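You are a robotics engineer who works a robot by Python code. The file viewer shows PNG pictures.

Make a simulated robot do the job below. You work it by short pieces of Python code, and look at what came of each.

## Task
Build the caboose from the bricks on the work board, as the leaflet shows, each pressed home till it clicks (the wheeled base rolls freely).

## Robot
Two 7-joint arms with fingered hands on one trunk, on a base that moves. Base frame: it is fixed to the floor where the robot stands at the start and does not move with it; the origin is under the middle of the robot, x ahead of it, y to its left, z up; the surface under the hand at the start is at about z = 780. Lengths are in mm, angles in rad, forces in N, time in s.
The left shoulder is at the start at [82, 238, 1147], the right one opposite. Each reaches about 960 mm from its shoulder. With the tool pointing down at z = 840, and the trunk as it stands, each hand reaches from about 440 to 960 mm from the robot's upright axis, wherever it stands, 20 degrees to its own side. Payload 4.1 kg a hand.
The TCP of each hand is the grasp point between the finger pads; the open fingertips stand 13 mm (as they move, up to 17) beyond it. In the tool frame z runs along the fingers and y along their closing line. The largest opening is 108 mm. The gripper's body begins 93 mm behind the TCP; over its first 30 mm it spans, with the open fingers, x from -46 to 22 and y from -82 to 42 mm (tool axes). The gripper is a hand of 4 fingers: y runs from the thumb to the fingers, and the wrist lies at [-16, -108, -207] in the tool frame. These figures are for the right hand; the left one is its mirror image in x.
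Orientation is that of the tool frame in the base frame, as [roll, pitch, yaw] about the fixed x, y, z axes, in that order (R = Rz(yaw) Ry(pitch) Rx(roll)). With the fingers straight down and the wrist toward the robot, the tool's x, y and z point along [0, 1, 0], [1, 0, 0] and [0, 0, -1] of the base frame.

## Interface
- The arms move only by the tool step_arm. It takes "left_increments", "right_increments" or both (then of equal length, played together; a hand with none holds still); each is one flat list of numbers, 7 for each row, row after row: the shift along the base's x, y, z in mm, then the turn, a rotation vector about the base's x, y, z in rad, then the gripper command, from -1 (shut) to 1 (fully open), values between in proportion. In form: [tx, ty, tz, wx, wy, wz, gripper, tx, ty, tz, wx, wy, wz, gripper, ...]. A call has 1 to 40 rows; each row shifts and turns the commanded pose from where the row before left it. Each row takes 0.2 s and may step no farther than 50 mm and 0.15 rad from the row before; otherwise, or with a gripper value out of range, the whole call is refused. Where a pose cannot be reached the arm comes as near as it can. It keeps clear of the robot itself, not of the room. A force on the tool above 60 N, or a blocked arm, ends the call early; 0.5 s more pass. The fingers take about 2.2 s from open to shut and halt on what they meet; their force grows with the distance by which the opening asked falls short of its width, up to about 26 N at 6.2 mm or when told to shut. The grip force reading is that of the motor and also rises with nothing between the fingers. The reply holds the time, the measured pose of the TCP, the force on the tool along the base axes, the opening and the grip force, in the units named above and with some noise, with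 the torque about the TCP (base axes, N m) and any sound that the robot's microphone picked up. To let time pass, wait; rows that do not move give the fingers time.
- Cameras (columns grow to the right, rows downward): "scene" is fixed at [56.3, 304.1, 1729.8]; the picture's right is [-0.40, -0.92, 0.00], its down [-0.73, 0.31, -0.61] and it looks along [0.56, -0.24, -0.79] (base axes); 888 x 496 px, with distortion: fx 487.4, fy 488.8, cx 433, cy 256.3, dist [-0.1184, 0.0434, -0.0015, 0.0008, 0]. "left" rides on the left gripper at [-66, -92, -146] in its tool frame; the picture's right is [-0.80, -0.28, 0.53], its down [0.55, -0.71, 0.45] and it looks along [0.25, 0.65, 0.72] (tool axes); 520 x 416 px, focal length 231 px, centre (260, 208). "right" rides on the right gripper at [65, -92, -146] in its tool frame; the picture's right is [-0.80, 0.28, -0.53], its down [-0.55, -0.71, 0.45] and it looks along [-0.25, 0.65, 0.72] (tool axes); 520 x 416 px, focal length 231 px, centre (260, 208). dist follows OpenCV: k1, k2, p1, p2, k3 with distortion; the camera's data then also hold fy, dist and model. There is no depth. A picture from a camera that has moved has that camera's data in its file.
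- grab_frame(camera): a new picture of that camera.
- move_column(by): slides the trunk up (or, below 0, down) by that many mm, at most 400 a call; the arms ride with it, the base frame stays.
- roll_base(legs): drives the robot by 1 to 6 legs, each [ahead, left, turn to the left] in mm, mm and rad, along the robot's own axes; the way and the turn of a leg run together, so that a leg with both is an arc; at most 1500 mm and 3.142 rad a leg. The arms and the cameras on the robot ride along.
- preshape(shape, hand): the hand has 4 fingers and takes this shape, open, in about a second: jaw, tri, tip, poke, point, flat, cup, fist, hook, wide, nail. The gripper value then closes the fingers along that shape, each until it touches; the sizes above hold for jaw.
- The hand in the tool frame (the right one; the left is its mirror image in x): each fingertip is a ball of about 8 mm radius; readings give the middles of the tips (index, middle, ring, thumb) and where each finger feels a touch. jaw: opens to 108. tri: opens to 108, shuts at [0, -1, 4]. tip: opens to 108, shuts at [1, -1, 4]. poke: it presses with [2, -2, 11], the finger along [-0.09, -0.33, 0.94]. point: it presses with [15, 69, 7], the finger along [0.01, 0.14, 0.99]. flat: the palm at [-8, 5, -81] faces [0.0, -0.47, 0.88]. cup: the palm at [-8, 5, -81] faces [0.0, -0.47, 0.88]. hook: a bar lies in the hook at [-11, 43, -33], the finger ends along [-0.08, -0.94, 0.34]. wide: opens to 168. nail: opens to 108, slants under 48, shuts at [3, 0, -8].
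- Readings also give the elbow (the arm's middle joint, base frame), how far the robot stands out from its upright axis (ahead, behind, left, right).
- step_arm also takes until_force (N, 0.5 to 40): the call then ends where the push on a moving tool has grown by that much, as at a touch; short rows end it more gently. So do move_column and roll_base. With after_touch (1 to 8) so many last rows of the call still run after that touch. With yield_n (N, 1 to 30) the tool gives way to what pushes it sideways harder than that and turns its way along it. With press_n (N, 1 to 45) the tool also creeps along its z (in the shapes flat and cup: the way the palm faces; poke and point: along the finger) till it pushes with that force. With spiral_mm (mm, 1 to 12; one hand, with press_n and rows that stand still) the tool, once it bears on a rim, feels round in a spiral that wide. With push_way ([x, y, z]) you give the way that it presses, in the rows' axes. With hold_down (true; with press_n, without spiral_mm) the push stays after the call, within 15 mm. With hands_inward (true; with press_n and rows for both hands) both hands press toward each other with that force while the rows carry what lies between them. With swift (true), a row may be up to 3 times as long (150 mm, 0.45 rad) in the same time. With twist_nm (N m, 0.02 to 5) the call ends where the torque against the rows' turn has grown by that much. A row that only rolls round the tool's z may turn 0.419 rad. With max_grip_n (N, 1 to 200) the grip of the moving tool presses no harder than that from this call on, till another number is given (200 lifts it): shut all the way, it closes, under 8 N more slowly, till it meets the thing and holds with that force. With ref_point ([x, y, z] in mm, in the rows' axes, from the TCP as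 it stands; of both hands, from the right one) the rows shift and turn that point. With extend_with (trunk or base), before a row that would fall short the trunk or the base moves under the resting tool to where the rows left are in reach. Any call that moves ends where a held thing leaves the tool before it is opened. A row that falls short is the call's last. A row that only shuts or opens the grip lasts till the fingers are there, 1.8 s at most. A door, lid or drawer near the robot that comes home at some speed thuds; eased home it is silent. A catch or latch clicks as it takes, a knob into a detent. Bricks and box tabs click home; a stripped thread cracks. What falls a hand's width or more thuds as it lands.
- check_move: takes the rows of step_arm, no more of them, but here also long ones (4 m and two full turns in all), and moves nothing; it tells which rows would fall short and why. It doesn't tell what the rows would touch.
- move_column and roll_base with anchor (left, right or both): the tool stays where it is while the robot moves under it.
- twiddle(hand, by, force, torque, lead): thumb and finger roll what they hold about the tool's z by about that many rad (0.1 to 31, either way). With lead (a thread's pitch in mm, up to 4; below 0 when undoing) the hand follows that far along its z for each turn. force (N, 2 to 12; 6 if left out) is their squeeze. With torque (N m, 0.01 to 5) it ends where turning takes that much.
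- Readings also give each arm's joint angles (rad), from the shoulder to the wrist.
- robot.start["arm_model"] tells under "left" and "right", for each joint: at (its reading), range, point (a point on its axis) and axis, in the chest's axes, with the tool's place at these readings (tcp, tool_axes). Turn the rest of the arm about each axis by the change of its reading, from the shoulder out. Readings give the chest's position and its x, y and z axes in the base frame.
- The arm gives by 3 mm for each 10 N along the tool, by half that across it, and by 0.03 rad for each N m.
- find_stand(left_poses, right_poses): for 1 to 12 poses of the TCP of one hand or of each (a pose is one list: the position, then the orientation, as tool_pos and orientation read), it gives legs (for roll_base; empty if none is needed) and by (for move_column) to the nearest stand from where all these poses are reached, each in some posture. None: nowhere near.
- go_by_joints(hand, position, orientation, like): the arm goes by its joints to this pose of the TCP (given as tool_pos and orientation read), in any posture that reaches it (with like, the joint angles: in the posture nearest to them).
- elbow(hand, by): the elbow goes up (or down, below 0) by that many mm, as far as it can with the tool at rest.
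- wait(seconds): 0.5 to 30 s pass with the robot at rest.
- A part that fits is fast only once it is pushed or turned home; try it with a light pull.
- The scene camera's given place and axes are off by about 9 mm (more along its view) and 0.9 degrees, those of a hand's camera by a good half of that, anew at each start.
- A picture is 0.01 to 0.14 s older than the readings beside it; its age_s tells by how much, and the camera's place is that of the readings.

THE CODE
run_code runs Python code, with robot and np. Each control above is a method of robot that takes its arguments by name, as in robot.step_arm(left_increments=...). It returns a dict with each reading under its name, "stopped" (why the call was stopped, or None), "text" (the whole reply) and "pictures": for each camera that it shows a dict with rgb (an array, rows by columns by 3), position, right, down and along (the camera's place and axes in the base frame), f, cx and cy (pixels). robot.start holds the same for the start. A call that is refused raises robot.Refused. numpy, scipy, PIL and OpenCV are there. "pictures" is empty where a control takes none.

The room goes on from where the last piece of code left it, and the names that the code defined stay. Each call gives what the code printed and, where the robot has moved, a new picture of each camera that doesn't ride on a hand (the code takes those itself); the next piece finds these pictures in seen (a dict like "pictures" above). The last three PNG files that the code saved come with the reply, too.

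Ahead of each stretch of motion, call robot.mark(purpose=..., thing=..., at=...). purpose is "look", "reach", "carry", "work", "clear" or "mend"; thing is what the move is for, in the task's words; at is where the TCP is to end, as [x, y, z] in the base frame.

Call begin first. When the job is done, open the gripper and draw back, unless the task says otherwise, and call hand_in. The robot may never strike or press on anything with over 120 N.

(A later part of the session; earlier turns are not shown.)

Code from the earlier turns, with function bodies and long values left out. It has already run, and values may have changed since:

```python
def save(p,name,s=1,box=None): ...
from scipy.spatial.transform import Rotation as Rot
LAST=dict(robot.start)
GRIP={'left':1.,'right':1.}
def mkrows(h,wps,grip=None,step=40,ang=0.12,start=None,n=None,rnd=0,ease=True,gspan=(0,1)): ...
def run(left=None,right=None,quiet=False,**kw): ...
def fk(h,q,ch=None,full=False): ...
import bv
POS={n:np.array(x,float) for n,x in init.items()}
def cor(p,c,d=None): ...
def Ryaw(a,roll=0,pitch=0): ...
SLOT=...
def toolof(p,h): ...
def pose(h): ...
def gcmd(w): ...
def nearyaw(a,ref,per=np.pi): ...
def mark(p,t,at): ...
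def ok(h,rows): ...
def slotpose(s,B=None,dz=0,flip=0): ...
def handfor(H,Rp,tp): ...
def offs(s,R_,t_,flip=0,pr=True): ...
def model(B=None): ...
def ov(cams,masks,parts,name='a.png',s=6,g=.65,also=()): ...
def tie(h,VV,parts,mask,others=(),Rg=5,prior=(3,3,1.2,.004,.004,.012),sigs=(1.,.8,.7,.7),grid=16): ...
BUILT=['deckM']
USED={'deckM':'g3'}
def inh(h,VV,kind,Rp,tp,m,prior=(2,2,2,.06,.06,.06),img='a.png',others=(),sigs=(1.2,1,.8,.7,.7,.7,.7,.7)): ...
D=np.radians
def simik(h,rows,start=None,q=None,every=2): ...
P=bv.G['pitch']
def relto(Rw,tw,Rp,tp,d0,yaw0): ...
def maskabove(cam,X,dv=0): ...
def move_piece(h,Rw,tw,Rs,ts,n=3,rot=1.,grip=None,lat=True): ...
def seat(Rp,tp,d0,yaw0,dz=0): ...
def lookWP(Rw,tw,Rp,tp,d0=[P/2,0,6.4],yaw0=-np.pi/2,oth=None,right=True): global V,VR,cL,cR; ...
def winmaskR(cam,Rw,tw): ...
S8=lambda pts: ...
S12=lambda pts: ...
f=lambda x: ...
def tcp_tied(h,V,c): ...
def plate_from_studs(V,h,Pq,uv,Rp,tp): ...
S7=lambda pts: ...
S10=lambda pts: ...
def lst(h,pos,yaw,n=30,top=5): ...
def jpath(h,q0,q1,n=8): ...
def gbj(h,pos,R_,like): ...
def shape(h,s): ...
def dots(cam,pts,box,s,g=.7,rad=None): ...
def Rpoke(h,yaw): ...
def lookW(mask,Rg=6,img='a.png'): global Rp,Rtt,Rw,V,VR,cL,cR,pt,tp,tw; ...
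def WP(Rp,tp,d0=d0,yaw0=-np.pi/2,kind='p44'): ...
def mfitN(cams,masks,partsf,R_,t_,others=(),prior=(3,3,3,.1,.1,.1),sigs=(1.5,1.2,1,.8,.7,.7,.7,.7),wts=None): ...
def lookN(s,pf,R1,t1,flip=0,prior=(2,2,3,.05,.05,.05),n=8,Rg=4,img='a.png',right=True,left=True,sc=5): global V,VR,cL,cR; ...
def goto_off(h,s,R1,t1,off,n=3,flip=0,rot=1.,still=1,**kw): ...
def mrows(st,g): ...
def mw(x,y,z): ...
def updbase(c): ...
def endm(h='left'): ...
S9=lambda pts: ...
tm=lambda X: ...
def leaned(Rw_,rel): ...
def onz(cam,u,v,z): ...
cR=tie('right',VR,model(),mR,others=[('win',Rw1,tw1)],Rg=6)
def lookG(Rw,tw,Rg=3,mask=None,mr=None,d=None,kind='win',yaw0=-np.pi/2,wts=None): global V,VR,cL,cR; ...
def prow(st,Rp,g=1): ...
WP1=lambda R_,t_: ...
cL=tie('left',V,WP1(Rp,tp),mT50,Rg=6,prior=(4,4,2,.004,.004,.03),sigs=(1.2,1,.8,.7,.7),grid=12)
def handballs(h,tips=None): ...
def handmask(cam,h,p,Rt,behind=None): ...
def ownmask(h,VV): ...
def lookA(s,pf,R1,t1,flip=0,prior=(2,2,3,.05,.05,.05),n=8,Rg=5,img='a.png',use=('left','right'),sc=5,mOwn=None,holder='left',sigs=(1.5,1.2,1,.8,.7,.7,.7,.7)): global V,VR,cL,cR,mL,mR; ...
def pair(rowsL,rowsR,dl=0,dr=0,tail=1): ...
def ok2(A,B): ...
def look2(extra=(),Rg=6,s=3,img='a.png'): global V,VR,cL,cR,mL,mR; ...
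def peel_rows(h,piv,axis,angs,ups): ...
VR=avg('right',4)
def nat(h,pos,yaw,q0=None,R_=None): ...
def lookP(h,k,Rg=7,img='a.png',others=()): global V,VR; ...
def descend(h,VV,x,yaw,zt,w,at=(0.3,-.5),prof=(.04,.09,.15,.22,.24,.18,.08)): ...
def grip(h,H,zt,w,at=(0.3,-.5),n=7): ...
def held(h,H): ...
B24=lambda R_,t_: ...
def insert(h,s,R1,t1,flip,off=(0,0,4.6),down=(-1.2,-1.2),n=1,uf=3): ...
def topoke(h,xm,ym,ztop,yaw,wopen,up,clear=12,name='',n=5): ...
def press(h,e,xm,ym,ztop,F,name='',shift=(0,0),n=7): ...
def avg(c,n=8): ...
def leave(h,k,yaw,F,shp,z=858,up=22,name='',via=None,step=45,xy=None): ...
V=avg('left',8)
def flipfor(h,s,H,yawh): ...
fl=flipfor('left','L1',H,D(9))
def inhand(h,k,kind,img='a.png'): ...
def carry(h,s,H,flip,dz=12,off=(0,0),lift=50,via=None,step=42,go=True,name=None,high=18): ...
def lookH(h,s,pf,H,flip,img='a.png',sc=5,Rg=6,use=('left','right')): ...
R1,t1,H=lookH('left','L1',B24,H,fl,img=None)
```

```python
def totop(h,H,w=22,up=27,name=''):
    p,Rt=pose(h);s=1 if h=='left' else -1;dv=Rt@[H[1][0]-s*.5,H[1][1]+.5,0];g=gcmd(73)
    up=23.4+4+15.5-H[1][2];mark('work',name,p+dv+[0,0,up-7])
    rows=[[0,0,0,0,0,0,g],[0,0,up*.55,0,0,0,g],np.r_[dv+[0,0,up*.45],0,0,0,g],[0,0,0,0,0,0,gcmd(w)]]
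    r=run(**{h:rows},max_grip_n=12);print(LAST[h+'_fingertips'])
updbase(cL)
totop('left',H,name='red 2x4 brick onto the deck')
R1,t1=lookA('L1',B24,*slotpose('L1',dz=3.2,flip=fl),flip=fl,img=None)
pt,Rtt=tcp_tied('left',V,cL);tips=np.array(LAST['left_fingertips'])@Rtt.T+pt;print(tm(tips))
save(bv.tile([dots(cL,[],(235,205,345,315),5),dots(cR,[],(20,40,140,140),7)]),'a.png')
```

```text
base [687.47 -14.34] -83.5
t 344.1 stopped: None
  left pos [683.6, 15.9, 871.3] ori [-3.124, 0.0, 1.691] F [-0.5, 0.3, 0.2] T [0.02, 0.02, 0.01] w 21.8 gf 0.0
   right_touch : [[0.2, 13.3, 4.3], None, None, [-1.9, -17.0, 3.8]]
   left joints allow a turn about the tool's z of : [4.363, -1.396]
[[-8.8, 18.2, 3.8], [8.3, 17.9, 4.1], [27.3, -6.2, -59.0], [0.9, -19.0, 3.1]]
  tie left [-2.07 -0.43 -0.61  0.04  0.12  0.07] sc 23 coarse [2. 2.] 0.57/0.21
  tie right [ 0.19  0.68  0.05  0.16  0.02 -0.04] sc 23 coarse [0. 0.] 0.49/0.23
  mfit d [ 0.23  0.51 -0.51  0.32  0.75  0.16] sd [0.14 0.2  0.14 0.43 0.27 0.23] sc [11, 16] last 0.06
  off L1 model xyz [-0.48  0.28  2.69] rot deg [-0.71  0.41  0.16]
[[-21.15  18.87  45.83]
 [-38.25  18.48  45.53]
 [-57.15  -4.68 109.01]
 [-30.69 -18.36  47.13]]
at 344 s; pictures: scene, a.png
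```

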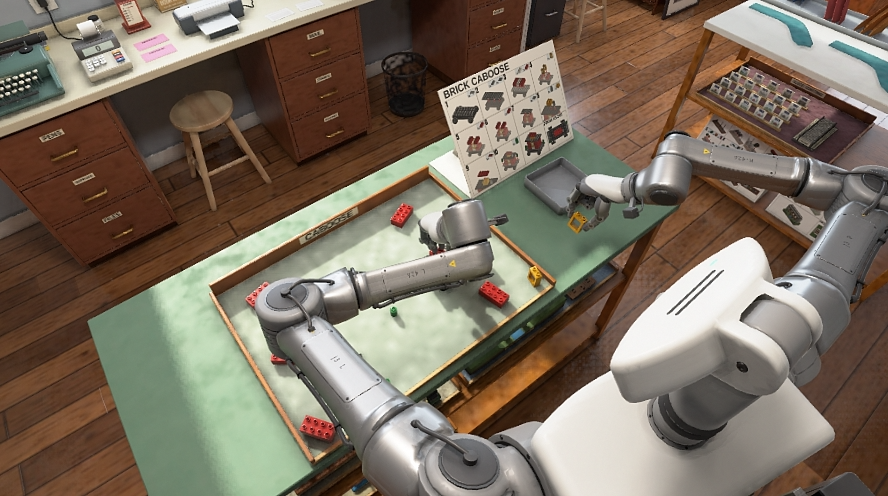

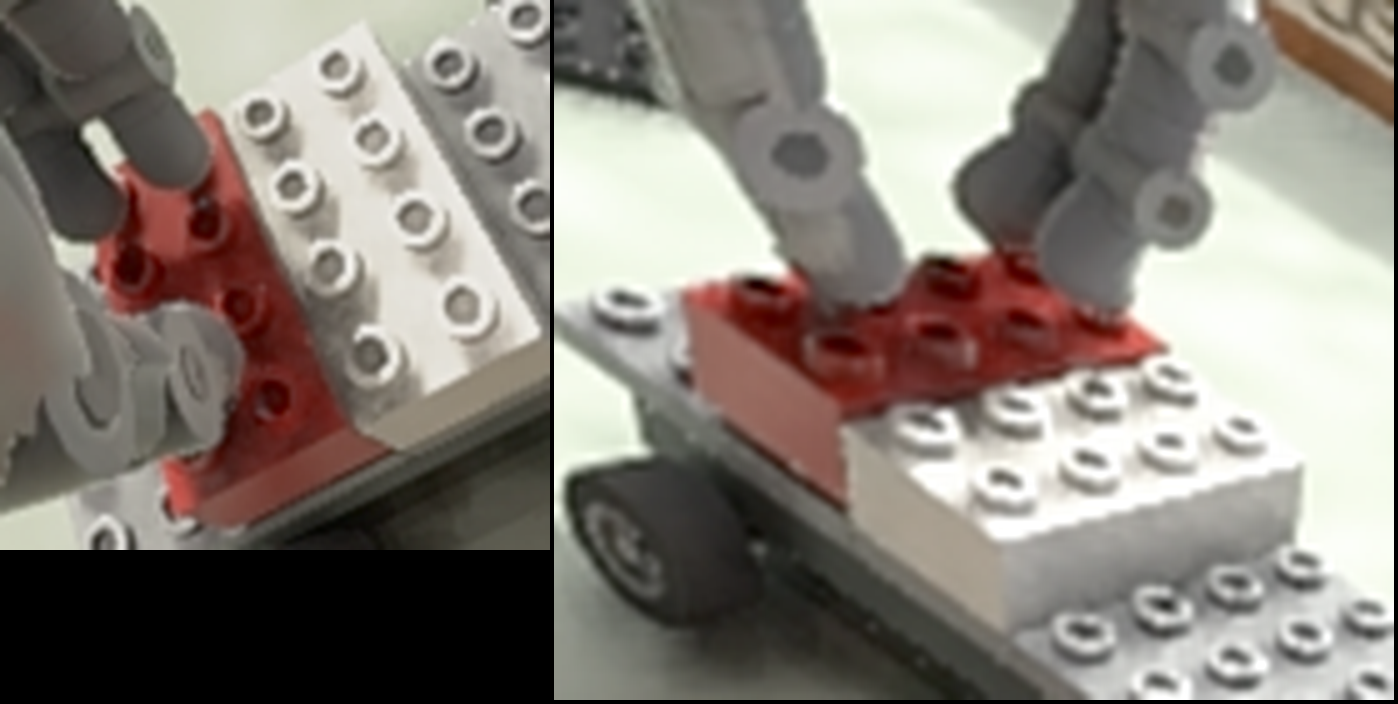

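```python
g=GRIP['left']
r=run(left=mrows([(-1.8,0,-1),(0,0,0),(0,0,0),(0,0,0),(0,0,0),(0,0,0),(0,0,0)],g),press_n=42,push_way=[0,0,-1]);print(LAST['left_fingertips'])
R1,t1=lookA('L1',B24,*slotpose('L1',dz=.5,flip=fl),flip=fl,img=None,Rg=7)
save(bv.tile([dots(cL,[],(235,205,345,315),5),dots(cR,[],(20,40,140,140),7)]),'a.png')
```

```text
t 346.0 stopped: None
  left pos [687.5, 16.6, 864.4] ori [3.121, 0.015, 1.694] F [1.7, -0.1, 42.2] T [-0.08, -0.71, 0.07] w 21.2 gf 0.0
   left_mean force : [2.02, 0.07, 31.24]
   left_touch : [[-5.4, 15.9, 10.8], [10.3, 15.0, 10.9], None, None]
   right_mean force : [0.1, -0.05, -0.06]
   right_touch : [[0.0, 14.1, 4.3], None, None, [-1.1, -17.0, 2.7]]
   left joints allow a turn about the tool's z of : [4.363, -1.396]
   heard : click
[[-8.7, 15.6, 2.7], [9.4, 17.0, 2.9], [27.3, -6.2, -59.0], [0.9, -19.0, 3.1]]
  tie left [ 0.2   1.44  0.43 -0.17 -0.11 -0.02] sc 23 coarse [-2.  0.] 0.63/0.21
  tie right [ 1.2   1.64  0.45  0.59 -0.12  0.16] sc 21 coarse [ 0. -1.] 0.55/0.22
  mfit d [ 0.02 -0.33 -1.04 -1.29  0.66 -0.47] sd [0.1  0.16 0.13 0.31 0.2  0.21] sc [10, 13] last 0.0
  off L1 model xyz [ 0.33 -0.02 -0.54] rot deg [-0.8  -1.2  -0.47]
at 346 s; pictures: scene, a.png
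```

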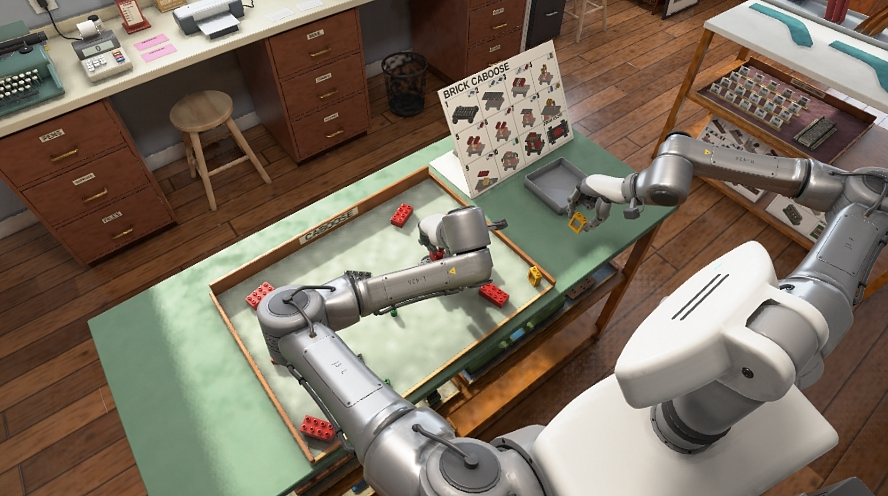

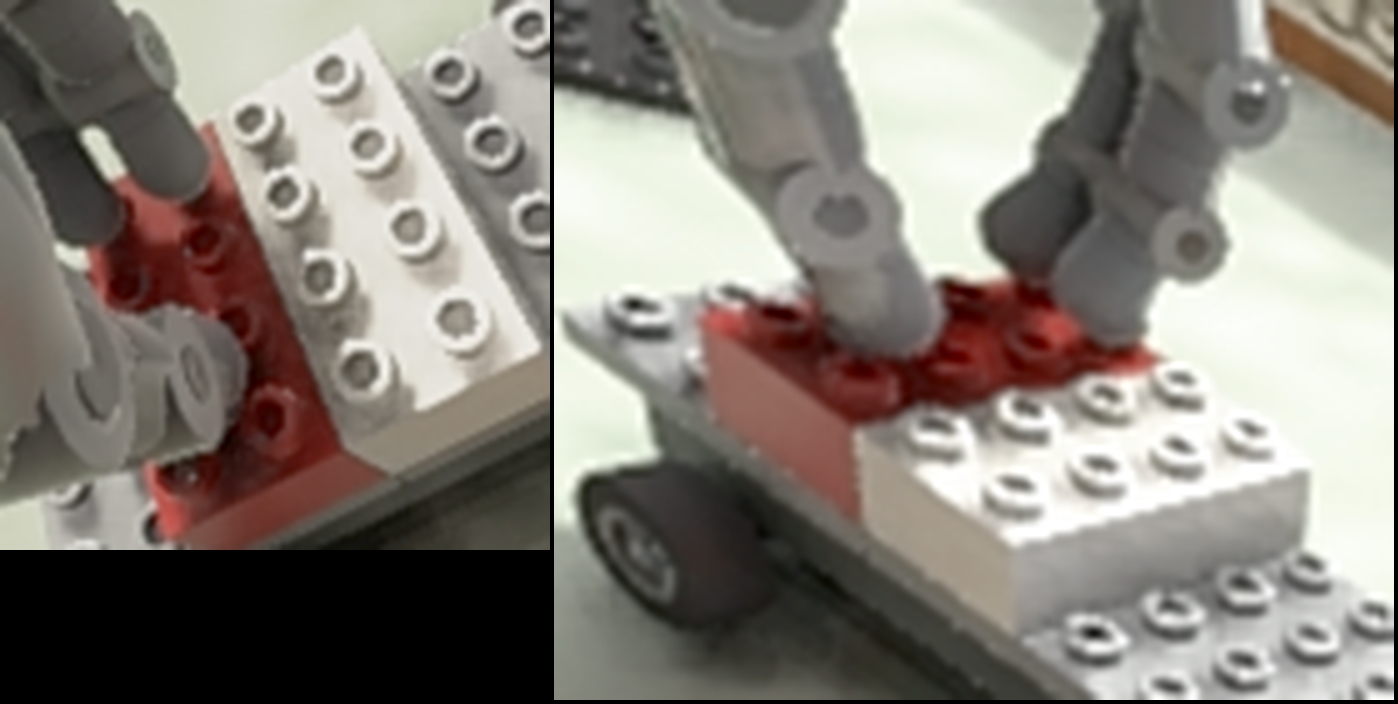

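```python
BUILT.append('L1');USED['L1']='r1'
def leave(h,k,yaw,F,shp,z=850,up=22,name='',via=None,step=45,xy=None,w=None,go=True,R_=None):
    p,Rt=pose(h);p0=p+[0,0,-.55*F];Rn=Ryaw(yaw) if R_ is None else R_;a=np.r_[POS[k][:2] if xy is None else xy,z]
    mid=Rot.from_matrix([Rt,Rn]).mean().as_matrix();d=(a-p)*[1,1,0];L=np.linalg.norm(d);d/=L
    wps=[(p+[0,0,up]+d*3,Rt),(np.r_[(p+d*L*.4)[:2],max(p[2]+up+4,z+20)] if via is None else np.array(via,float),mid),(a,Rn)]
    first=np.array([[0,0,.55*F*.6,0,0,0,GRIP[h]],[0,0,.55*F*.4+up*.4,0,0,0,GRIP[h]]])
    rows=np.vstack([first,mkrows(h,wps,start=(p+[0,0,up*.4],Rt),step=step,ang=.14,rnd=1,grip=None if w is None else gcmd(w),gspan=(.1,.4))])
    o=ok(h,rows);print('rows',len(rows),'ok',o);simik(h,rows,every=0,start=(p0,Rt))
    if not o or not go: return rows
    mark('reach',name,np.r_[a[:2],806]);r=run(**{h:rows});print('  q',LAST[h+'_joint angles'])
    if shp and LAST[h+'_shape']!=shp: shape(h,shp)
def relocate(c='right',Rg=9,img=None,bias=None):
    """the car's pose anew, from a standing hand camera"""
    VV=avg(c,8);o='left' if c=='right' else 'right';m=ownmask(c,VV)|handmask(cor(VV,c),o,*pose(o))
    b=np.array(BIAS[c] if bias is None else bias)
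    for i in range(3):
        cc=tie(c,VV,model(),m,Rg=Rg if i==0 else 2,prior=(4,4,1.2,.004,.004,.04),sigs=(1.5,1.2,1,.8,.7));updbase(cc)
        if np.abs(cc['tie'][0][:2]).max()<.5: break
    if img: ov([cc],[m],model(),s=4,name=img)
    POS['base'][:2]-=b
BIAS={'right':[.7,1.8],'left':[0,0]}
leave('left','r2',D(-50),42,'tri',name='red 2x4 brick',w=84)
x,VV=lookP('left','r2');relocate()
```

```text
rows 11 ok True
  end q [ 1.33  0.47 -1.21  1.01  1.5  -0.85 -0.13] margin 0.87 max step 0.37
t 348.7 stopped: None
  left pos [885.7, 39.4, 853.8] ori [-3.104, -0.007, 0.697] F [-0.1, -0.5, -0.5] T [0.02, 0.0, -0.02] w 87.1 gf 0.1
   right_touch : [[0.3, 14.0, 3.6], None, None, [-0.9, -17.2, 2.8]]
   left joints allow a turn about the tool's z of : [0.349, -1.745]
  q [1.356, 0.492, -1.253, 1.044, 1.497, -0.871, -0.089]
   r2 [888.05  38.23] -50.1 coarse [ 0. -1.] 0.55/0.28 sc 24 in tool [ 2.37  5.03 64.62]
  tie right [-1.37  1.88  0.32  0.17  0.04  0.05] sc 22 coarse [-2. -1.] 0.61/0.30
  base [686.11 -12.47] -83.4
  tie right [-0.1  -0.13  0.43  0.15  0.04 -0.01] sc 22 coarse [0. 0.] 0.60/0.00
  base [686.01 -12.6 ] -83.4
at 349 s; pictures: scene, a.png
```

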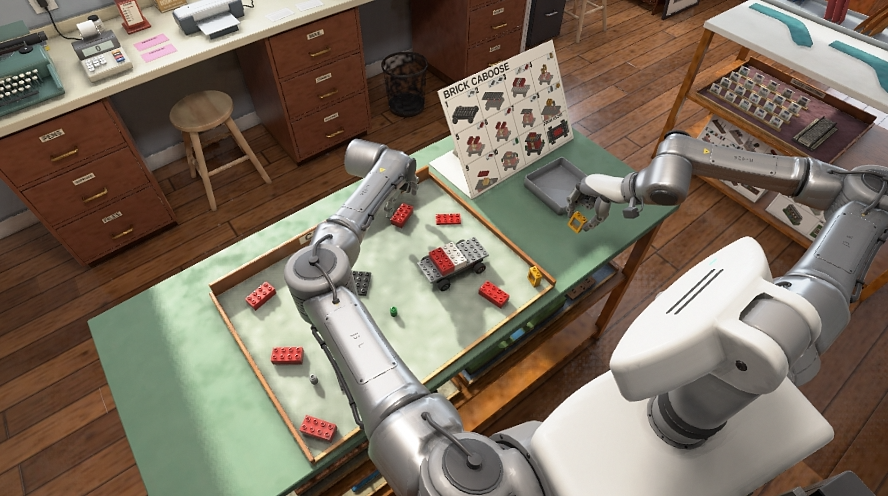

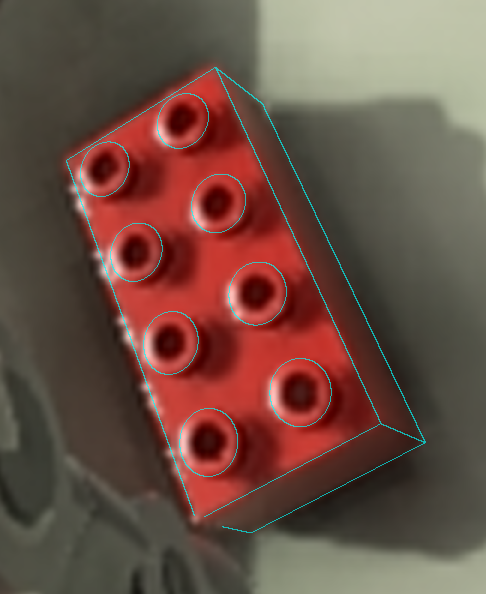

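```python
def pick(h,k,x,VV,yw,kind='b24',w=77,zt=17,at=(1.3,-.5),N=8,prof=(.12,.27,.29,.22,.1),img=None):
    print('yaw',np.degrees(yw).round(1))
    r=run(**{h:descend(h,VV,x,yw,zt+2.5,w,at=at,prof=prof)},max_grip_n=12,quiet=True)
    H,R1,t1=inhand(h,k,kind,img=None)
    assert abs(H[1][1])<5 and abs(H[1][0])<7,'off centre'
    r=grip(h,H,zt,w-4,at=at,n=N)
    return inhand(h,k,kind,img=img)
H,R1,t1=pick('left','r2',x,VV,nearyaw(x[2],D(-50),np.pi))
fl=flipfor('left','R1',H,D(9));print(fl)
assert 58<LAST['left_grip_width']<66
carry('left','R1',H,fl,dz=27,off=(5,0),name='red 2x4 brick to the right of the white one',high=10)
R1,t1,H=lookH('left','R1',B24,H,fl,sc=4)
```

```text
yaw -50.1
   r2 [887.81  38.15] -49.8 coarse [0. 0.] 0.41/0.18 sc 18 in tool [ 1.18 -0.3  17.01]
  mfit d [-0.22 -0.27  0.11 -0.72  0.3  -0.2 ] sd [0.23 0.14 0.23 0.3  0.31 0.17] sc [18] last 0.08
  world [887.59  37.87 789.09] [ -0.69  -0.36 -50.02] in tool [ 0.84 -0.23 16.9 ] tilt about tool x,y [-0.42 -1.03]
t 352.8 stopped: None
  left pos [888.3, 36.4, 805.4] ori [-3.14, -0.005, 0.699] F [-0.3, -1.2, 0.1] T [0.03, 0.0, 0.0] w 59.3 gf 8.6
   left_mean force : [-0.21, 0.05, -0.09]
   left_touch : [[-9.3, 32.8, 3.5], [8.5, 31.8, 4.3], None, [3.2, -31.0, 2.6]]
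   right_mean force : [-0.2, -0.22, -0.21]
   right_touch : [[0.3, 14.3, 4.1], None, None, [-0.7, -17.0, 3.5]]
   left joints allow a turn about the tool's z of : [0.175, -1.745]
[[-8.6, 38.2, 4.7], [9.1, 37.6, 4.0], [26.6, -6.8, -68.2], [4.1, -37.8, 3.2]]
   r2 [887.9   36.68] -50.4 coarse [ 0. -2.] 0.42/0.17 sc 18 in tool [ 0.34  1.29 16.46]
  mfit d [ 0.6  -0.38 -0.57 -0.6  -0.41 -0.22] sd [0.24 0.17 0.25 0.34 0.33 0.2 ] sc [18] last 0.04
  world [888.5   36.29 788.4 ] [ -0.06  -0.72 -50.57] in tool [ 0.55  1.97 17.03] tilt about tool x,y [-0.86 -0.38]
0
yaw -50.0 -> 7.0 rows 13 ok True
  end q [ 1.26  0.44 -1.31  1.87  0.69 -1.69  1.75] margin 0.32 max step 0.32
t 356.6 stopped: None
  left pos [689.5, -52.3, 873.3] ori [-3.127, -0.007, 1.694] F [-0.6, -0.1, -0.2] T [-0.01, -0.01, -0.03] w 59.1 gf 7.5
   left_touch : [[-9.9, 32.5, 4.2], [8.2, 31.9, 3.9], None, [3.5, -31.5, 2.3]]
   right_touch : [[-0.1, 14.8, 4.7], None, None, [-0.9, -17.6, 2.9]]
   left joints allow a turn about the tool's z of : [4.189, -1.396]
  q [1.316, 0.461, -1.374, 1.873, 0.724, -1.637, 1.791]
  tie left [ 1.21  0.84 -0.07 -0.03  0.04 -0.14] sc 19 coarse [-1. -1.] 0.51/0.20
  tie left [ 1.23  0.85 -0.11 -0.02  0.02 -0.14] sc 20 coarse [-1. -1.] 0.51/0.20
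  tie right [ 1.02  1.84  0.07  0.19 -0.03 -0.05] sc 18 coarse [ 0. -1.] 0.49/0.20
  mfit d [-1.01 -0.07  0.83  0.48  1.25  0.64] sd [0.1  0.09 0.08 0.19 0.17 0.11] sc [12, 13] last 0.01
  off R1 model xyz [ 6.21 -1.37 29.05] rot deg [-1.05  0.72  0.59]
  in tool [ 0.61  0.97 16.28] was [ 0.55  1.97 17.03]
at 357 s; pictures: scene, a.png
```

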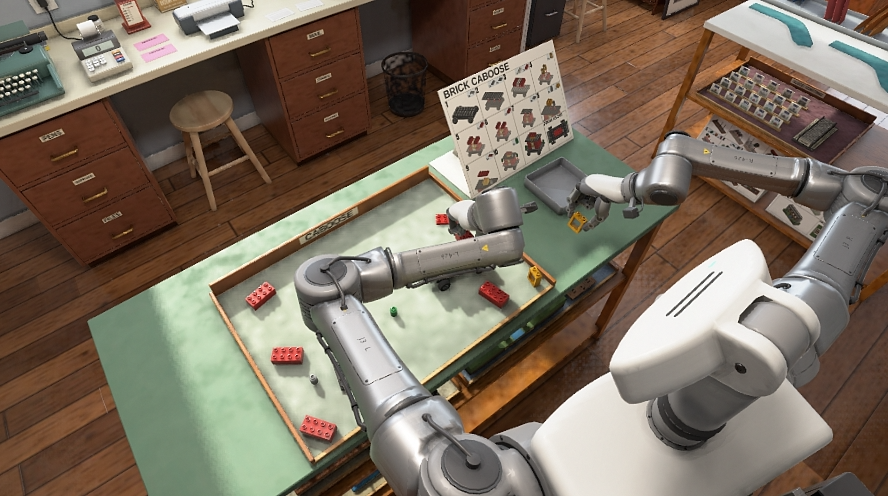

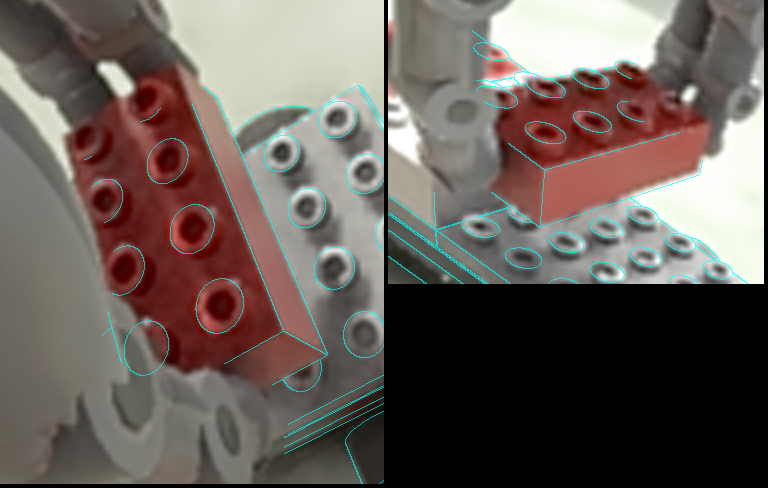

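```python
import io,contextlib
def quiet(f,*a,keep=('off ','in tool','slipped','stopped in','heard'),**k):
    b=io.StringIO()
    with contextlib.redirect_stdout(b): out=f(*a,**k)
    for l in b.getvalue().split('\n'):
        if any(s in l for s in keep) and not l.startswith('t '): print(l[:130])
    quiet.last=b.getvalue();return out
def place(h,s,pf,H,fl,R1,t1,side=(0,0),first=True,tol=.75,use=('left','right')):
    if first:
        quiet(goto_off,h,s,R1,t1,[side[0]*1.3,side[1]*1.3,6.4],n=4,flip=fl)
        R1,t1,H=quiet(lookH,h,s,pf,H,fl,img=None,use=use)
    for i in range(5):
        d,a=offs(s,R1,t1,fl,pr=False);lat=np.abs(d[:2]).max()
        if d[2]<3.7 and lat<.8 and np.abs(a).max()<.03: print('in the lead-in');break
        if lat>4 or np.abs(a).max()>.09 or d[2]<2: print('ODD');break
        if lat>1.7: quiet(insert,h,s,R1,t1,fl,off=(side[0]*.2,side[1]*.2,max(4.6,min(d[2],5.))),n=2,down=(0,))
        elif d[2]<4.4: quiet(insert,h,s,R1,t1,fl,off=(0,0,d[2]),down=(-1.,))
        else: quiet(insert,h,s,R1,t1,fl,off=(0,0,4.5),down=(-1.3,-1.2))
        print('   F',LAST[h+'_wrist_force'])
        R1,t1,H=quiet(lookH,h,s,pf,H,fl,img='a.png',sc=4,use=use)
    return R1,t1,H
R1,t1,H=place('left','R1',B24,H,fl,R1,t1,side=(1,0))
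```

```text
off R1 model xyz [ 1.09 -2.2   5.68] rot deg [ 0.07 -0.17  0.11]
  in tool [-0.05  0.   14.89] was [ 0.61  0.97 16.28]
   F [-0.3, -0.6, -0.5]
  off R1 model xyz [ 0.62 -0.05  5.42] rot deg [0.15 0.08 0.24]
  in tool [ 0.12  0.15 15.07] was [-0.05  0.   14.89]
   stopped in row 3 (left hand) : the force on the tool changed by as much as was asked; the commanded pose now lies on the row's 
   F [0.0, -0.3, 0.8]
  off R1 model xyz [0.5  0.45 4.38] rot deg [-0.38 -0.42 -0.34]
  in tool [ 0.14  0.39 15.33] was [ 0.12  0.15 15.07]
   F [0.2, 0.6, 2.6]
  off R1 model xyz [0.08 0.18 3.32] rot deg [ 0.06 -0.67 -0.  ]
  in tool [ 0.34  1.18 16.15] was [ 0.14  0.39 15.33]
in the lead-in
at 362 s; pictures: scene, a.png
```

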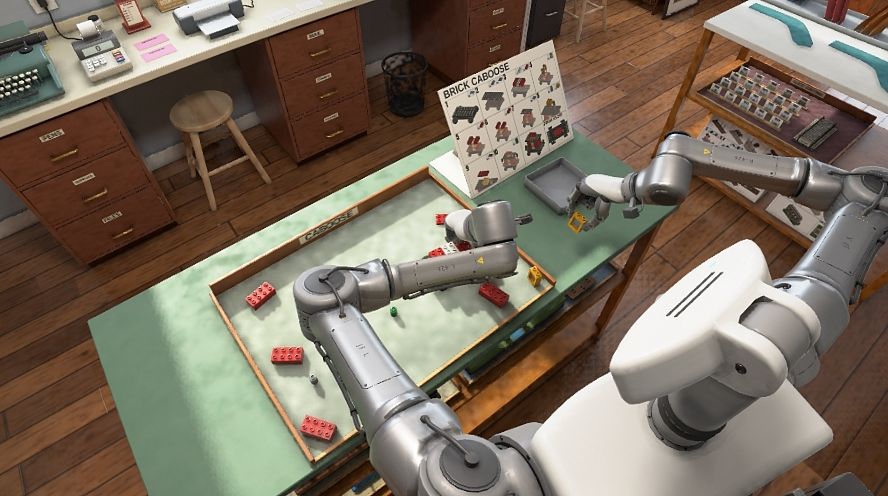

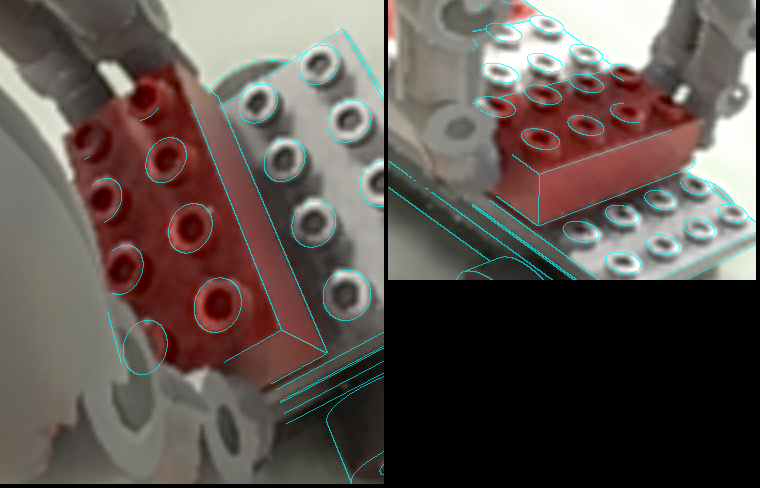

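```python
def tripress(h,s,pf,H,fl,name,F=42,hgt=23.4,sh=-10.5,w=22,wopen=73):
    p,Rt=pose(h);sg=1 if h=='left' else -1;dv=Rt@[H[1][0]-sg*.2,H[1][1]+sh,0];g=gcmd(wopen)
    up=hgt+4+14.5-H[1][2];mark('work',name,p+dv+[0,0,up-7])
    rows=[[0,0,0,0,0,0,g],[0,0,up*.6,0,0,0,g],[0,0,up*.4,0,0,0,g],np.r_[dv*.6,0,0,0,gcmd(w)],np.r_[dv*.4,0,0,0,gcmd(w)],[0,0,0,0,0,0,gcmd(w)]]
    r=run(**{h:rows},max_grip_n=12,quiet=True)
    R1,t1=quiet(lookA,s,pf,*slotpose(s,dz=3.2,flip=fl),flip=fl,img=None,holder=h)
    pt,Rtt=tcp_tied(h,V if h=='left' else VR,cL if h=='left' else cR);tips=tm(np.array(LAST[h+'_fingertips'])@Rtt.T+pt);mid=tips[:2].mean(0);print('  fingers at',mid.round(1),'w',LAST[h+'_grip_width'])
    d,a=offs(s,R1,t1,fl,pr=False);assert d[2]<4 and np.abs(d[:2]).max()<1.2,'not seated'
    e=np.array([SLOT[s][1]*P/16,SLOT[s][2]*P/16+18+sh])-mid[:2];assert np.abs(e).max()<5
    r=run(**{h:mrows([(e[0],e[1],-1)]+[(0,0,0)]*6,gcmd(w))},press_n=F,push_way=[0,0,-1],quiet=True);print('  F',r[h+'_wrist_force'],'T',r[h+'_ft_torque'],'heard',r.get('heard'),r['stopped'])
    R1,t1=quiet(lookA,s,pf,*slotpose(s,dz=.3,flip=fl),flip=fl,img='a.png',Rg=7,holder=h,sc=4);return r
updbase(cL)
r=tripress('left','R1',B24,H,fl,'red 2x4 brick onto the deck')
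```

```text
base [687.81 -13.07] -83.6
  off R1 model xyz [ 0.09 -0.12  3.04] rot deg [-0.34 -1.23  0.35]
  fingers at [32.1  9.2 47.7] w 29.8
  F [1.8, 0.0, 44.9] T [-0.09, -0.83, 0.03] heard click None
  off R1 model xyz [-0.   -0.66 -0.19] rot deg [-1.17 -0.42  0.55]
at 366 s; pictures: scene, a.png
```

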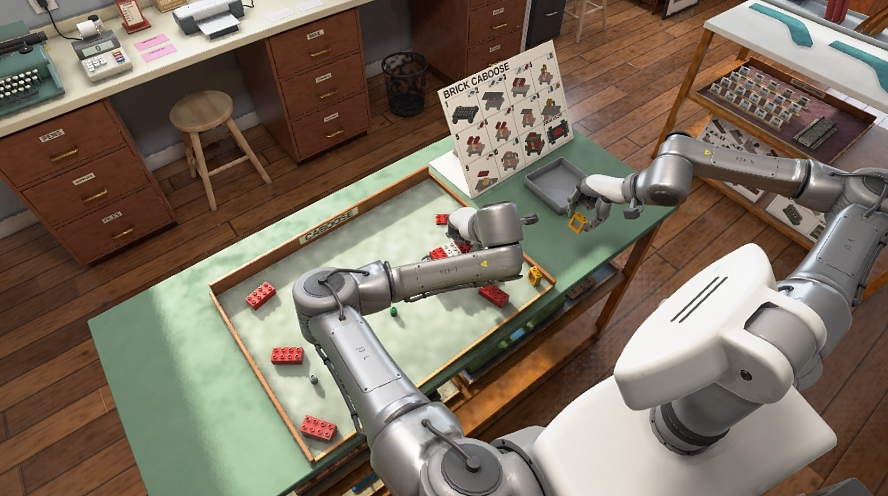

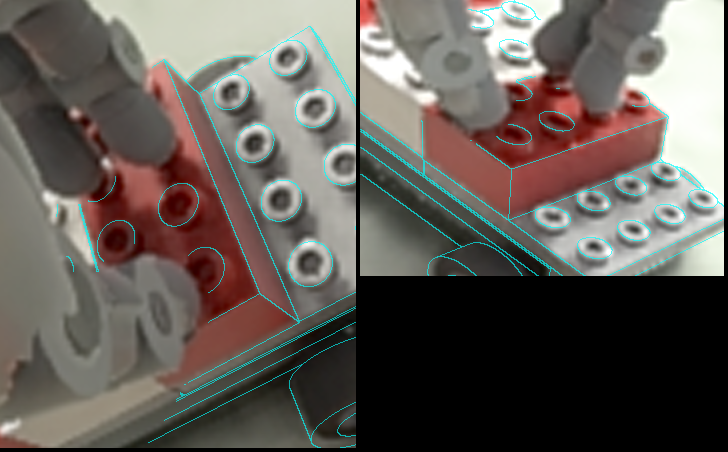

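```python
BUILT.append('R1');USED['R1']='r2'
viewL=(np.array([620,155,895.]),D(-35))
p,Rt=pose('left')
rows=leave('left',None,viewL[1],44,None,z=895,xy=viewL[0][:2],w=84,go=False)
mark('clear','left hand aside, toward the next red brick',viewL[0]);r=run(left=rows);print(LAST['left_joint angles'])
relocate();yb=POS['base'][2]
VR=avg('right',8);p,Rt=toolof(VR,'right')
Rw0=np.c_[-Rt[:,1],-Rt[:,0],-Rt[:,2]];print(np.linalg.det(Rw0))
HW,R1,t1=inh('right',VR,'win',Rw0,p+Rt@[-.2,-1.2,28.5],ownmask('right',VR),prior=(2,2,2,.06,.06,.06))
fl=flipfor('right','winN',HW,yb+np.pi);Rs,ts=slotpose('winN',dz=35,flip=fl);a,Ra=handfor(HW,Rs,ts);print(fl,a)
q0=np.array(LAST['right_joint angles'])
q1=nat('right',a+[0,-50,20],0,[1.45,.8,-1.62,1.43,-.84,.86,1.97],R_=Ra);jpath('right',q0,q1,6)
nat('right',(574,-171,818),182,[1.2,.9,-1.2,1.4,-.8,1.6,.5]);nat('right',(575,-64,806),206,[1.2,.9,-1.2,1.4,-.8,1.6,.5])
```

```text
rows 9 ok True
  end q [ 1.12  1.21 -1.31  2.34  0.84 -0.96  0.98] margin 0.18 max step 0.17
t 368.6 stopped: None
  left pos [619.0, 161.1, 899.8] ori [-3.105, -0.014, 0.956] F [0.3, -0.2, 0.4] T [0.01, 0.0, 0.03] w 86.3 gf 0.0
   right_touch : [[0.0, 13.6, 3.9], None, None, [-1.4, -17.1, 2.9]]
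   left joints allow a turn about the tool's z of : [3.84, -1.92]
[1.129, 1.213, -1.285, 2.346, 0.887, -1.011, 0.942]
  tie right [-1.94  0.35 -0.32  0.21  0.15 -0.03] sc 22 coarse [-2.  0.] 0.58/0.32
  base [685.87 -12.73] -83.7
  tie right [-0.01 -0.02 -0.29  0.21  0.17  0.01] sc 22 coarse [0. 0.] 0.63/0.00
  base [685.86 -12.75] -83.6
1.0000000000000013
  mfit d [ 0.21 -0.35 -1.14 -0.35 -0.06  0.7 ] sd [0.3  0.1  0.35 0.2  0.26 0.28] sc [18] last 0.16
  world [ 610.79 -285.21  890.93] [  -6.51    6.89 -163.47] in tool [-0.73 -1.23 29.59] tilt about tool x,y [ 0.13 -0.26]
0 [660.72 -16.09 911.68]
right [661. -66. 932.] 0 ('0.97', array([ 1.5 ,  0.93, -1.6 ,  1.5 , -0.82,  0.9 ,  2.02]))
   0.00 [ 607. -288.  923.] z [ 0.09  0.15 -0.99] el [ 268. -603. 1165.]
   0.17 [ 624. -222.  935.] z [-0.04  0.67 -0.74] el [ 307. -589. 1152.]
   0.33 [ 658. -176.  950.] z [ 0.18  0.9  -0.4 ] el [ 347. -568. 1147.]
   0.50 [ 690. -150.  948.] z [ 0.53  0.8  -0.29] el [ 386. -542. 1149.]
   0.67 [ 700. -130.  932.] z [ 0.7   0.49 -0.52] el [ 423. -510. 1158.]
   0.83 [ 684. -106.  922.] z [ 0.49  0.17 -0.85] el [ 455. -474. 1175.]
   1.00 [656. -68. 935.] z [-0.  0. -1.] el [ 481. -433. 1197.]
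right [ 574 -171  818] 182 ('0.31', array([ 1.28,  0.8 , -1.49,  1.41, -1.15,  1.69,  0.78]))
right [575 -64 806] 206 ('0.24', array([ 1.39,  0.49, -1.57,  1.28, -1.23,  1.77,  0.58]))
at 369 s; pictures: scene, a.png
```

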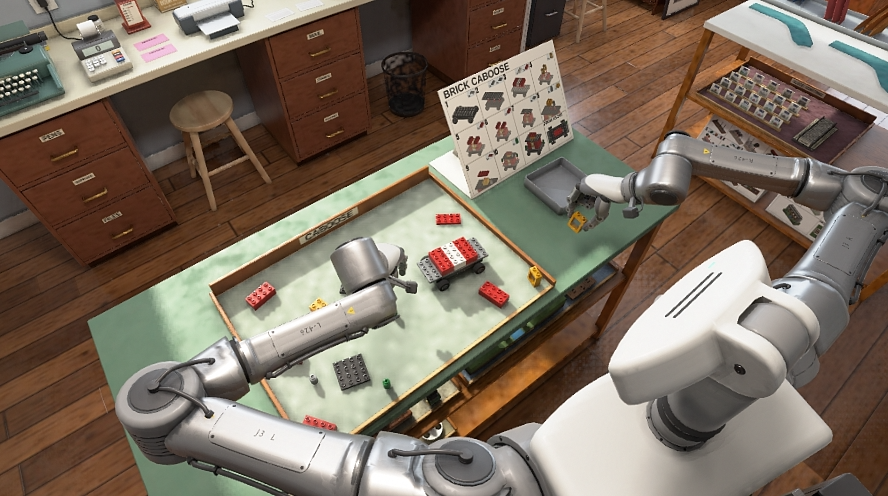

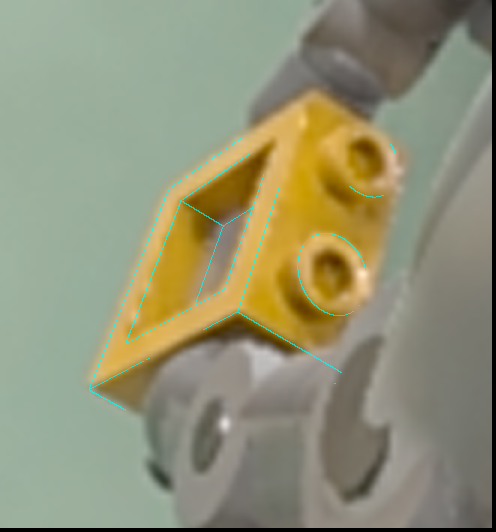

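```python
def jlow(h,q0,q1):
    s_=1 if h=='right' else -1;lo=[]
    for s in np.linspace(0,1,21):
        p_,R_,pts,axs=fk(h,q0+(q1-q0)*s,None,True);lo.append([p_[2],(p_+R_@[s_*65,-92,-146])[2],(p_+R_@[-s_*16,-108,-207])[2],pts[3][2]])
    print('  lowest tcp/cam/wrist/elbow',np.min(lo,0).round())
WIN=lambda R_,t_:[('win',R_,t_)]
fl=flipfor('right','winF',HW,yb+np.pi);Rs,ts=slotpose('winF',dz=26,flip=fl);a,Ra=handfor(HW,Rs,ts+[0,1.8,0])
q1=nat('right',a,0,[1.45,.8,-1.62,1.43,-.84,.86,1.97],R_=Ra);jpath('right',q0,q1,6);jlow('right',q0,q1)
mark('carry','window to the far side of the white brick',a)
r=gbj('right',a,Ra,q1)
R1,t1,HW=lookH('right','winF',WIN,HW,fl,sc=6)
```

```text
right [708.  -9. 903.] 0 ('0.96', array([ 1.49,  0.72, -1.6 ,  1.25, -0.78,  0.92,  1.97]))
   0.00 [ 607. -288.  923.] z [ 0.09  0.15 -0.99] el [ 268. -603. 1165.]
   0.17 [ 636. -219.  929.] z [-0.04  0.68 -0.73] el [ 316. -585. 1143.]
   0.33 [ 681. -168.  937.] z [ 0.18  0.91 -0.38] el [ 365. -556. 1130.]
   0.50 [ 721. -132.  927.] z [ 0.53  0.79 -0.3 ] el [ 412. -519. 1127.]
   0.67 [ 737. -101.  906.] z [ 0.69  0.49 -0.54] el [ 455. -474. 1134.]
   0.83 [726. -63. 893.] z [ 0.48  0.17 -0.86] el [ 490. -422. 1148.]
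   1.00 [704. -11. 906.] z [-0.  0. -1.] el [ 516. -365. 1169.]
  lowest tcp/cam/wrist/elbow [ 893.  998. 1092. 1127.]
Traceback (most recent call last):
  File "code254", line 10, in <module>
    r=gbj('right',a,Ra,q1)
  File "code167", line 2, in gbj
    r=upd(robot.go_by_joints(hand=h,position=[float(x) for x in pos],orientation=[float(x) for x in Rot.from_matrix(R_).as_euler('xyz')],like=[float(x) for x in like]));show(r,[h]);print('  q',r[h+'_joint angles']);return r
          ~~~~~~~~~~~~~~~~~~^^^^^^^^^^^^^^^^^^^^^^^^^^^^^^^^^^^^^^^^^^^^^^^^^^^^^^^^^^^^^^^^^^^^^^^^^^^^^^^^^^^^^^^^^^^^^^^^^^^^^^^^^^^^^^^^^^^^^^^^^^^^^^^^^^^^^^^^^^^
Refused: it found no way there; nothing moved
at 369 s; pictures: scene
```

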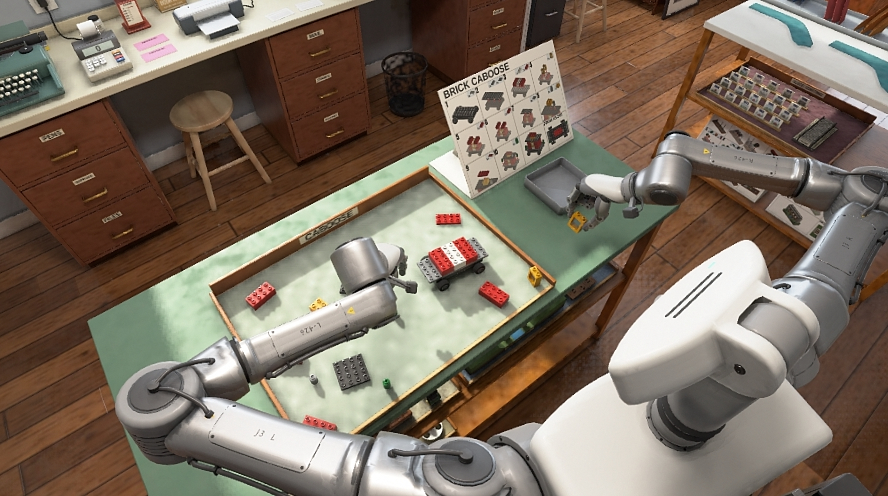

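```python
def try_gbj(h,cands,R_,like):
    for c in cands:
        q=nat(h,c,0,like,R_=R_)
        try: return gbj(h,c,R_,q)
        except robot.Refused as e: print('   refused',e)
r=try_gbj('right',[a+[0,-40,30],a+[-20,-100,40],a+[-50,-180,50]],Ra,q1)
```

```text
right [708. -49. 933.] 0 ('0.98', array([ 1.51,  0.81, -1.59,  1.29, -0.77,  0.98,  1.95]))
   refused it found no way there; nothing moved
right [ 688. -109.  943.] 0 ('0.99', array([ 1.48,  0.97, -1.57,  1.41, -0.77,  1.01,  1.91]))
   refused it found no way there; nothing moved
right [ 658. -189.  953.] 0 ('0.95', array([ 1.44,  1.17, -1.56,  1.52, -0.76,  1.05,  1.83]))
   refused it found no way there; nothing moved
at 369 s; pictures: scene
```

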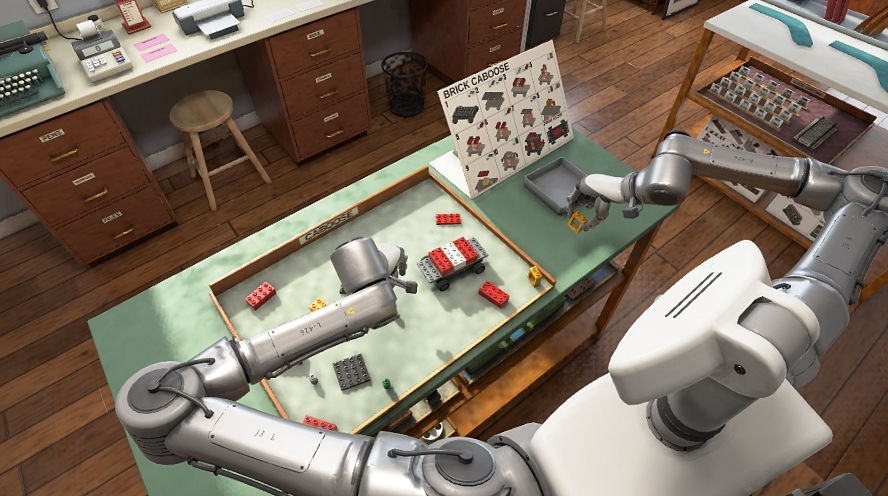

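```python
pR,RtR=pose('right')
rowsR=mkrows('right',[(a+[0,-30,22],Ra),(a,Ra)],step=35,ang=.12,rnd=1)
print(robot.check_move(right_increments=[float(x) for x in rowsR.ravel()])['text'][:500]);simik('right',rowsR,every=3)
qC=nat('right',a,0,[1.9,.5,-2.35,1.3,-2.62,-.8,-1.95],R_=Ra);jpath('right',q0,qC,6)
for s_,dz in (('winF',0),('winN',0),('winN',26)):
    aa,RR=handfor(HW,*slotpose(s_,dz=dz,flip=fl));nat('right',aa,0,qC,R_=RR)
```

```text
every row is in reach
right fingertips at the last pose, as now bent (base frame): [[708.0, 12.0, 900.0], [719.0, -10.0, 967.0], [737.0, -9.0, 975.0], [713.0, -31.0, 901.0]]
0 [ 0.81  1.5  -0.84  2.05 -1.85  0.75 -2.58] 0.0 el [ 278. -600. 1159.]
3 [ 1.51  1.4  -1.69  1.94 -1.58  0.45 -2.9 ] 3.6 el [ 353. -553. 1241.]
6 [ 1.95  1.1  -2.24  1.9  -1.57  0.12 -2.9 ] 15.6 el [ 423. -454. 1329.]
9 [ 2.14  0.66 -2.44  1.58 -2.76 -0.55 -1.61] 0.0 el [ 471. -291. 1377.]
12 [ 2.09  0.45 -2.44  1.32 -2.76 -0.78 -1.7 ] 0.0 el [ 494. -216. 1345.]
13 [ 2.08  0.41 -2.42  1.3  -2.76 -0.77 -1.69] 0.0 el [ 498. -205. 1337.]
  end q [ 2.08  0.41 -2.42  1.3  -2.76 -0.77 -1.69] margin 0.10 max step 1.35
right [708.  -9. 903.] 0 ('0.10', array([ 2.09,  0.39, -2.47,  1.29, -2.7 , -0.79, -1.73]))
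   0.00 [ 607. -288.  923.] z [ 0.09  0.15 -0.99] el [ 268. -603. 1165.]
   0.17 [ 671. -200.  912.] z [ 0.18  0.33 -0.93] el [ 342. -571. 1144.]
   0.33 [ 704. -103.  904.] z [ 0.2   0.46 -0.86] el [ 414. -519. 1149.]
   0.50 [706. -19. 894.] z [ 0.15  0.53 -0.84] el [ 472. -450. 1179.]
   0.67 [693.  30. 880.] z [ 0.06  0.49 -0.87] el [ 508. -370. 1226.]
   0.83 [686.  32. 875.] z [-0.02  0.32 -0.95] el [ 517. -284. 1282.]
   1.00 [704. -11. 906.] z [-0.  0. -1.] el [ 496. -197. 1338.]
right [708. -11. 877.] 0 ('0.10', array([ 2.04,  0.38, -2.46,  1.28, -2.7 , -0.76, -1.75]))
right [661. -16. 877.] 0 ('0.11', array([ 2.11,  0.43, -2.45,  1.49, -2.65, -0.64, -1.82]))
right [661. -16. 903.] 0 ('0.10', array([ 2.16,  0.45, -2.46,  1.5 , -2.65, -0.67, -1.8 ]))
at 369 s; pictures: scene
```

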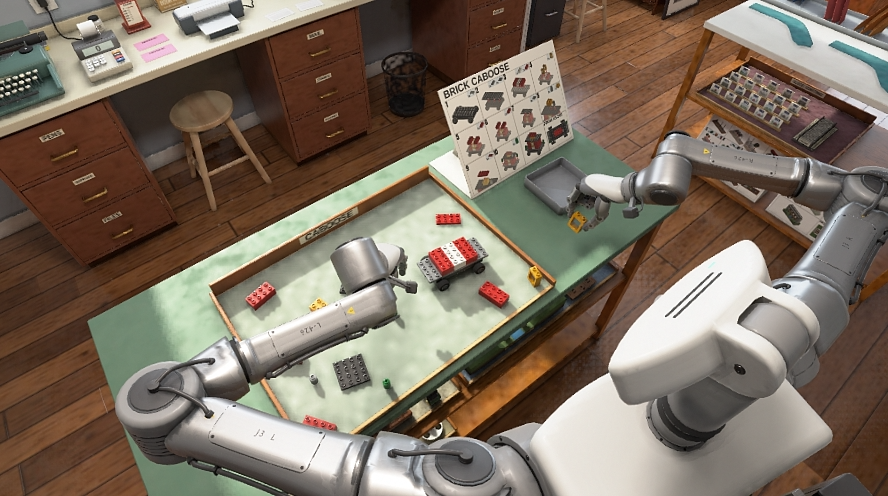

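```python
a2=a+[0,0,8]
rowsR=mkrows('right',[(a2+[0,-40,22],Ra),(a2,Ra)],step=35,ang=.12,rnd=1);rowsR=np.vstack([rowsR,[0,0,0,0,0,0,-1]])
mark('carry','window to the far side of the white brick',a)
r=run(right=rowsR);print(LAST['right_joint angles'],LAST['right_elbow'])
R1,t1,HW=lookH('right','winF',WIN,HW,fl,sc=6)
```

```text
t 374.1 stopped: None
  right pos [711.0, -4.8, 911.1] ori [3.139, -0.003, -3.048] F [-0.2, -0.4, 0.0] T [0.01, -0.02, 0.0] w 26.0 gf 7.5
   right_touch : [[-0.6, 14.6, 4.1], None, None, [-1.0, -17.0, 2.8]]
   right joints allow a turn about the tool's z of : [1.047, -0.873]
[2.082, 0.435, -2.386, 1.309, -2.813, -0.757, -1.646] [497.3, -208.3, 1340.9]
  tie right [0.95 2.16 2.   0.16 0.1  0.1 ] sc 28 coarse [ 3. -2.] 0.46/0.17
  tie left [ 1.73  2.02 -0.63  0.02  0.19  0.  ] sc 22 coarse [-2.  2.] 0.57/0.23
  tie right [0.95 2.16 1.99 0.16 0.11 0.11] sc 28 coarse [ 3. -2.] 0.46/0.17
  mfit d [-0.08  0.32 -0.45 -0.08  0.4  -0.09] sd [0.1  0.13 0.08 0.2  0.18 0.3 ] sc [20, 23] last 0.06
  off winF model xyz [-3.66  2.04 33.26] rot deg [-0.21 -0.32 -0.3 ]
  in tool [-0.69 -0.91 30.06] was [-0.73 -1.23 29.59]
at 374 s; pictures: scene, a.png
```

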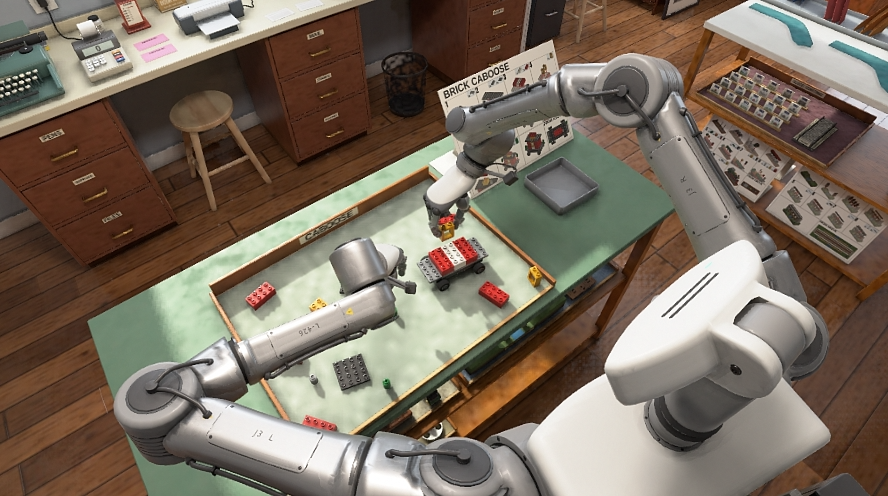

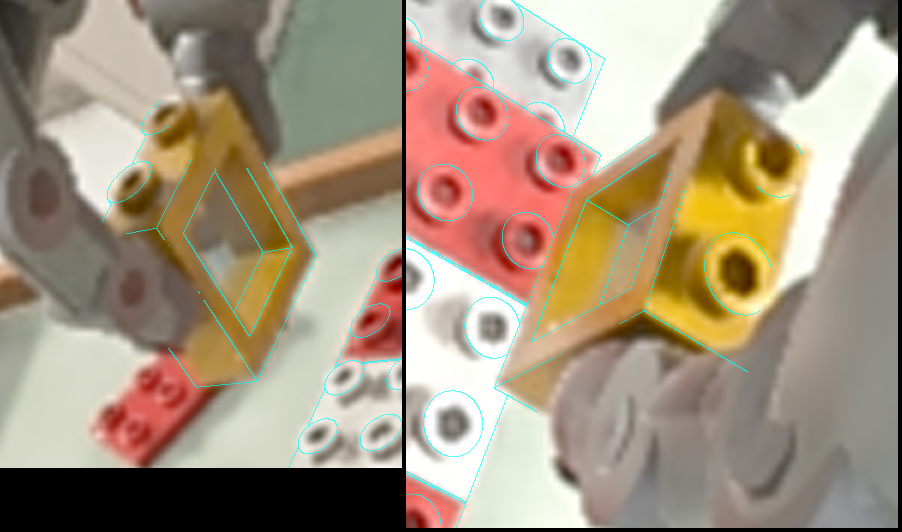

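```python
R1,t1,HW=place('right','winF',WIN,HW,fl,R1,t1);print(LAST['right_joint angles'])
```

```text
off winF model xyz [ 3.56 -1.91  7.65] rot deg [-0.64 -0.14  0.11]
  in tool [-0.36 -1.25 29.92] was [-0.69 -0.91 30.06]
   F [1.3, 0.1, 0.2]
  off winF model xyz [-0.39  0.09  4.89] rot deg [0.11 0.13 0.3 ]
  in tool [-0.49 -0.9  30.2 ] was [-0.36 -1.25 29.92]
   F [-0.2, -0.9, 2.6]
  off winF model xyz [-0.05 -0.07  2.75] rot deg [-0.13  0.    0.3 ]
  in tool [-0.32 -1.01 29.9 ] was [-0.49 -0.9  30.2 ]
in the lead-in
[2.026, 0.436, -2.374, 1.314, -2.817, -0.71, -1.698]
at 379 s; pictures: scene, a.png
```

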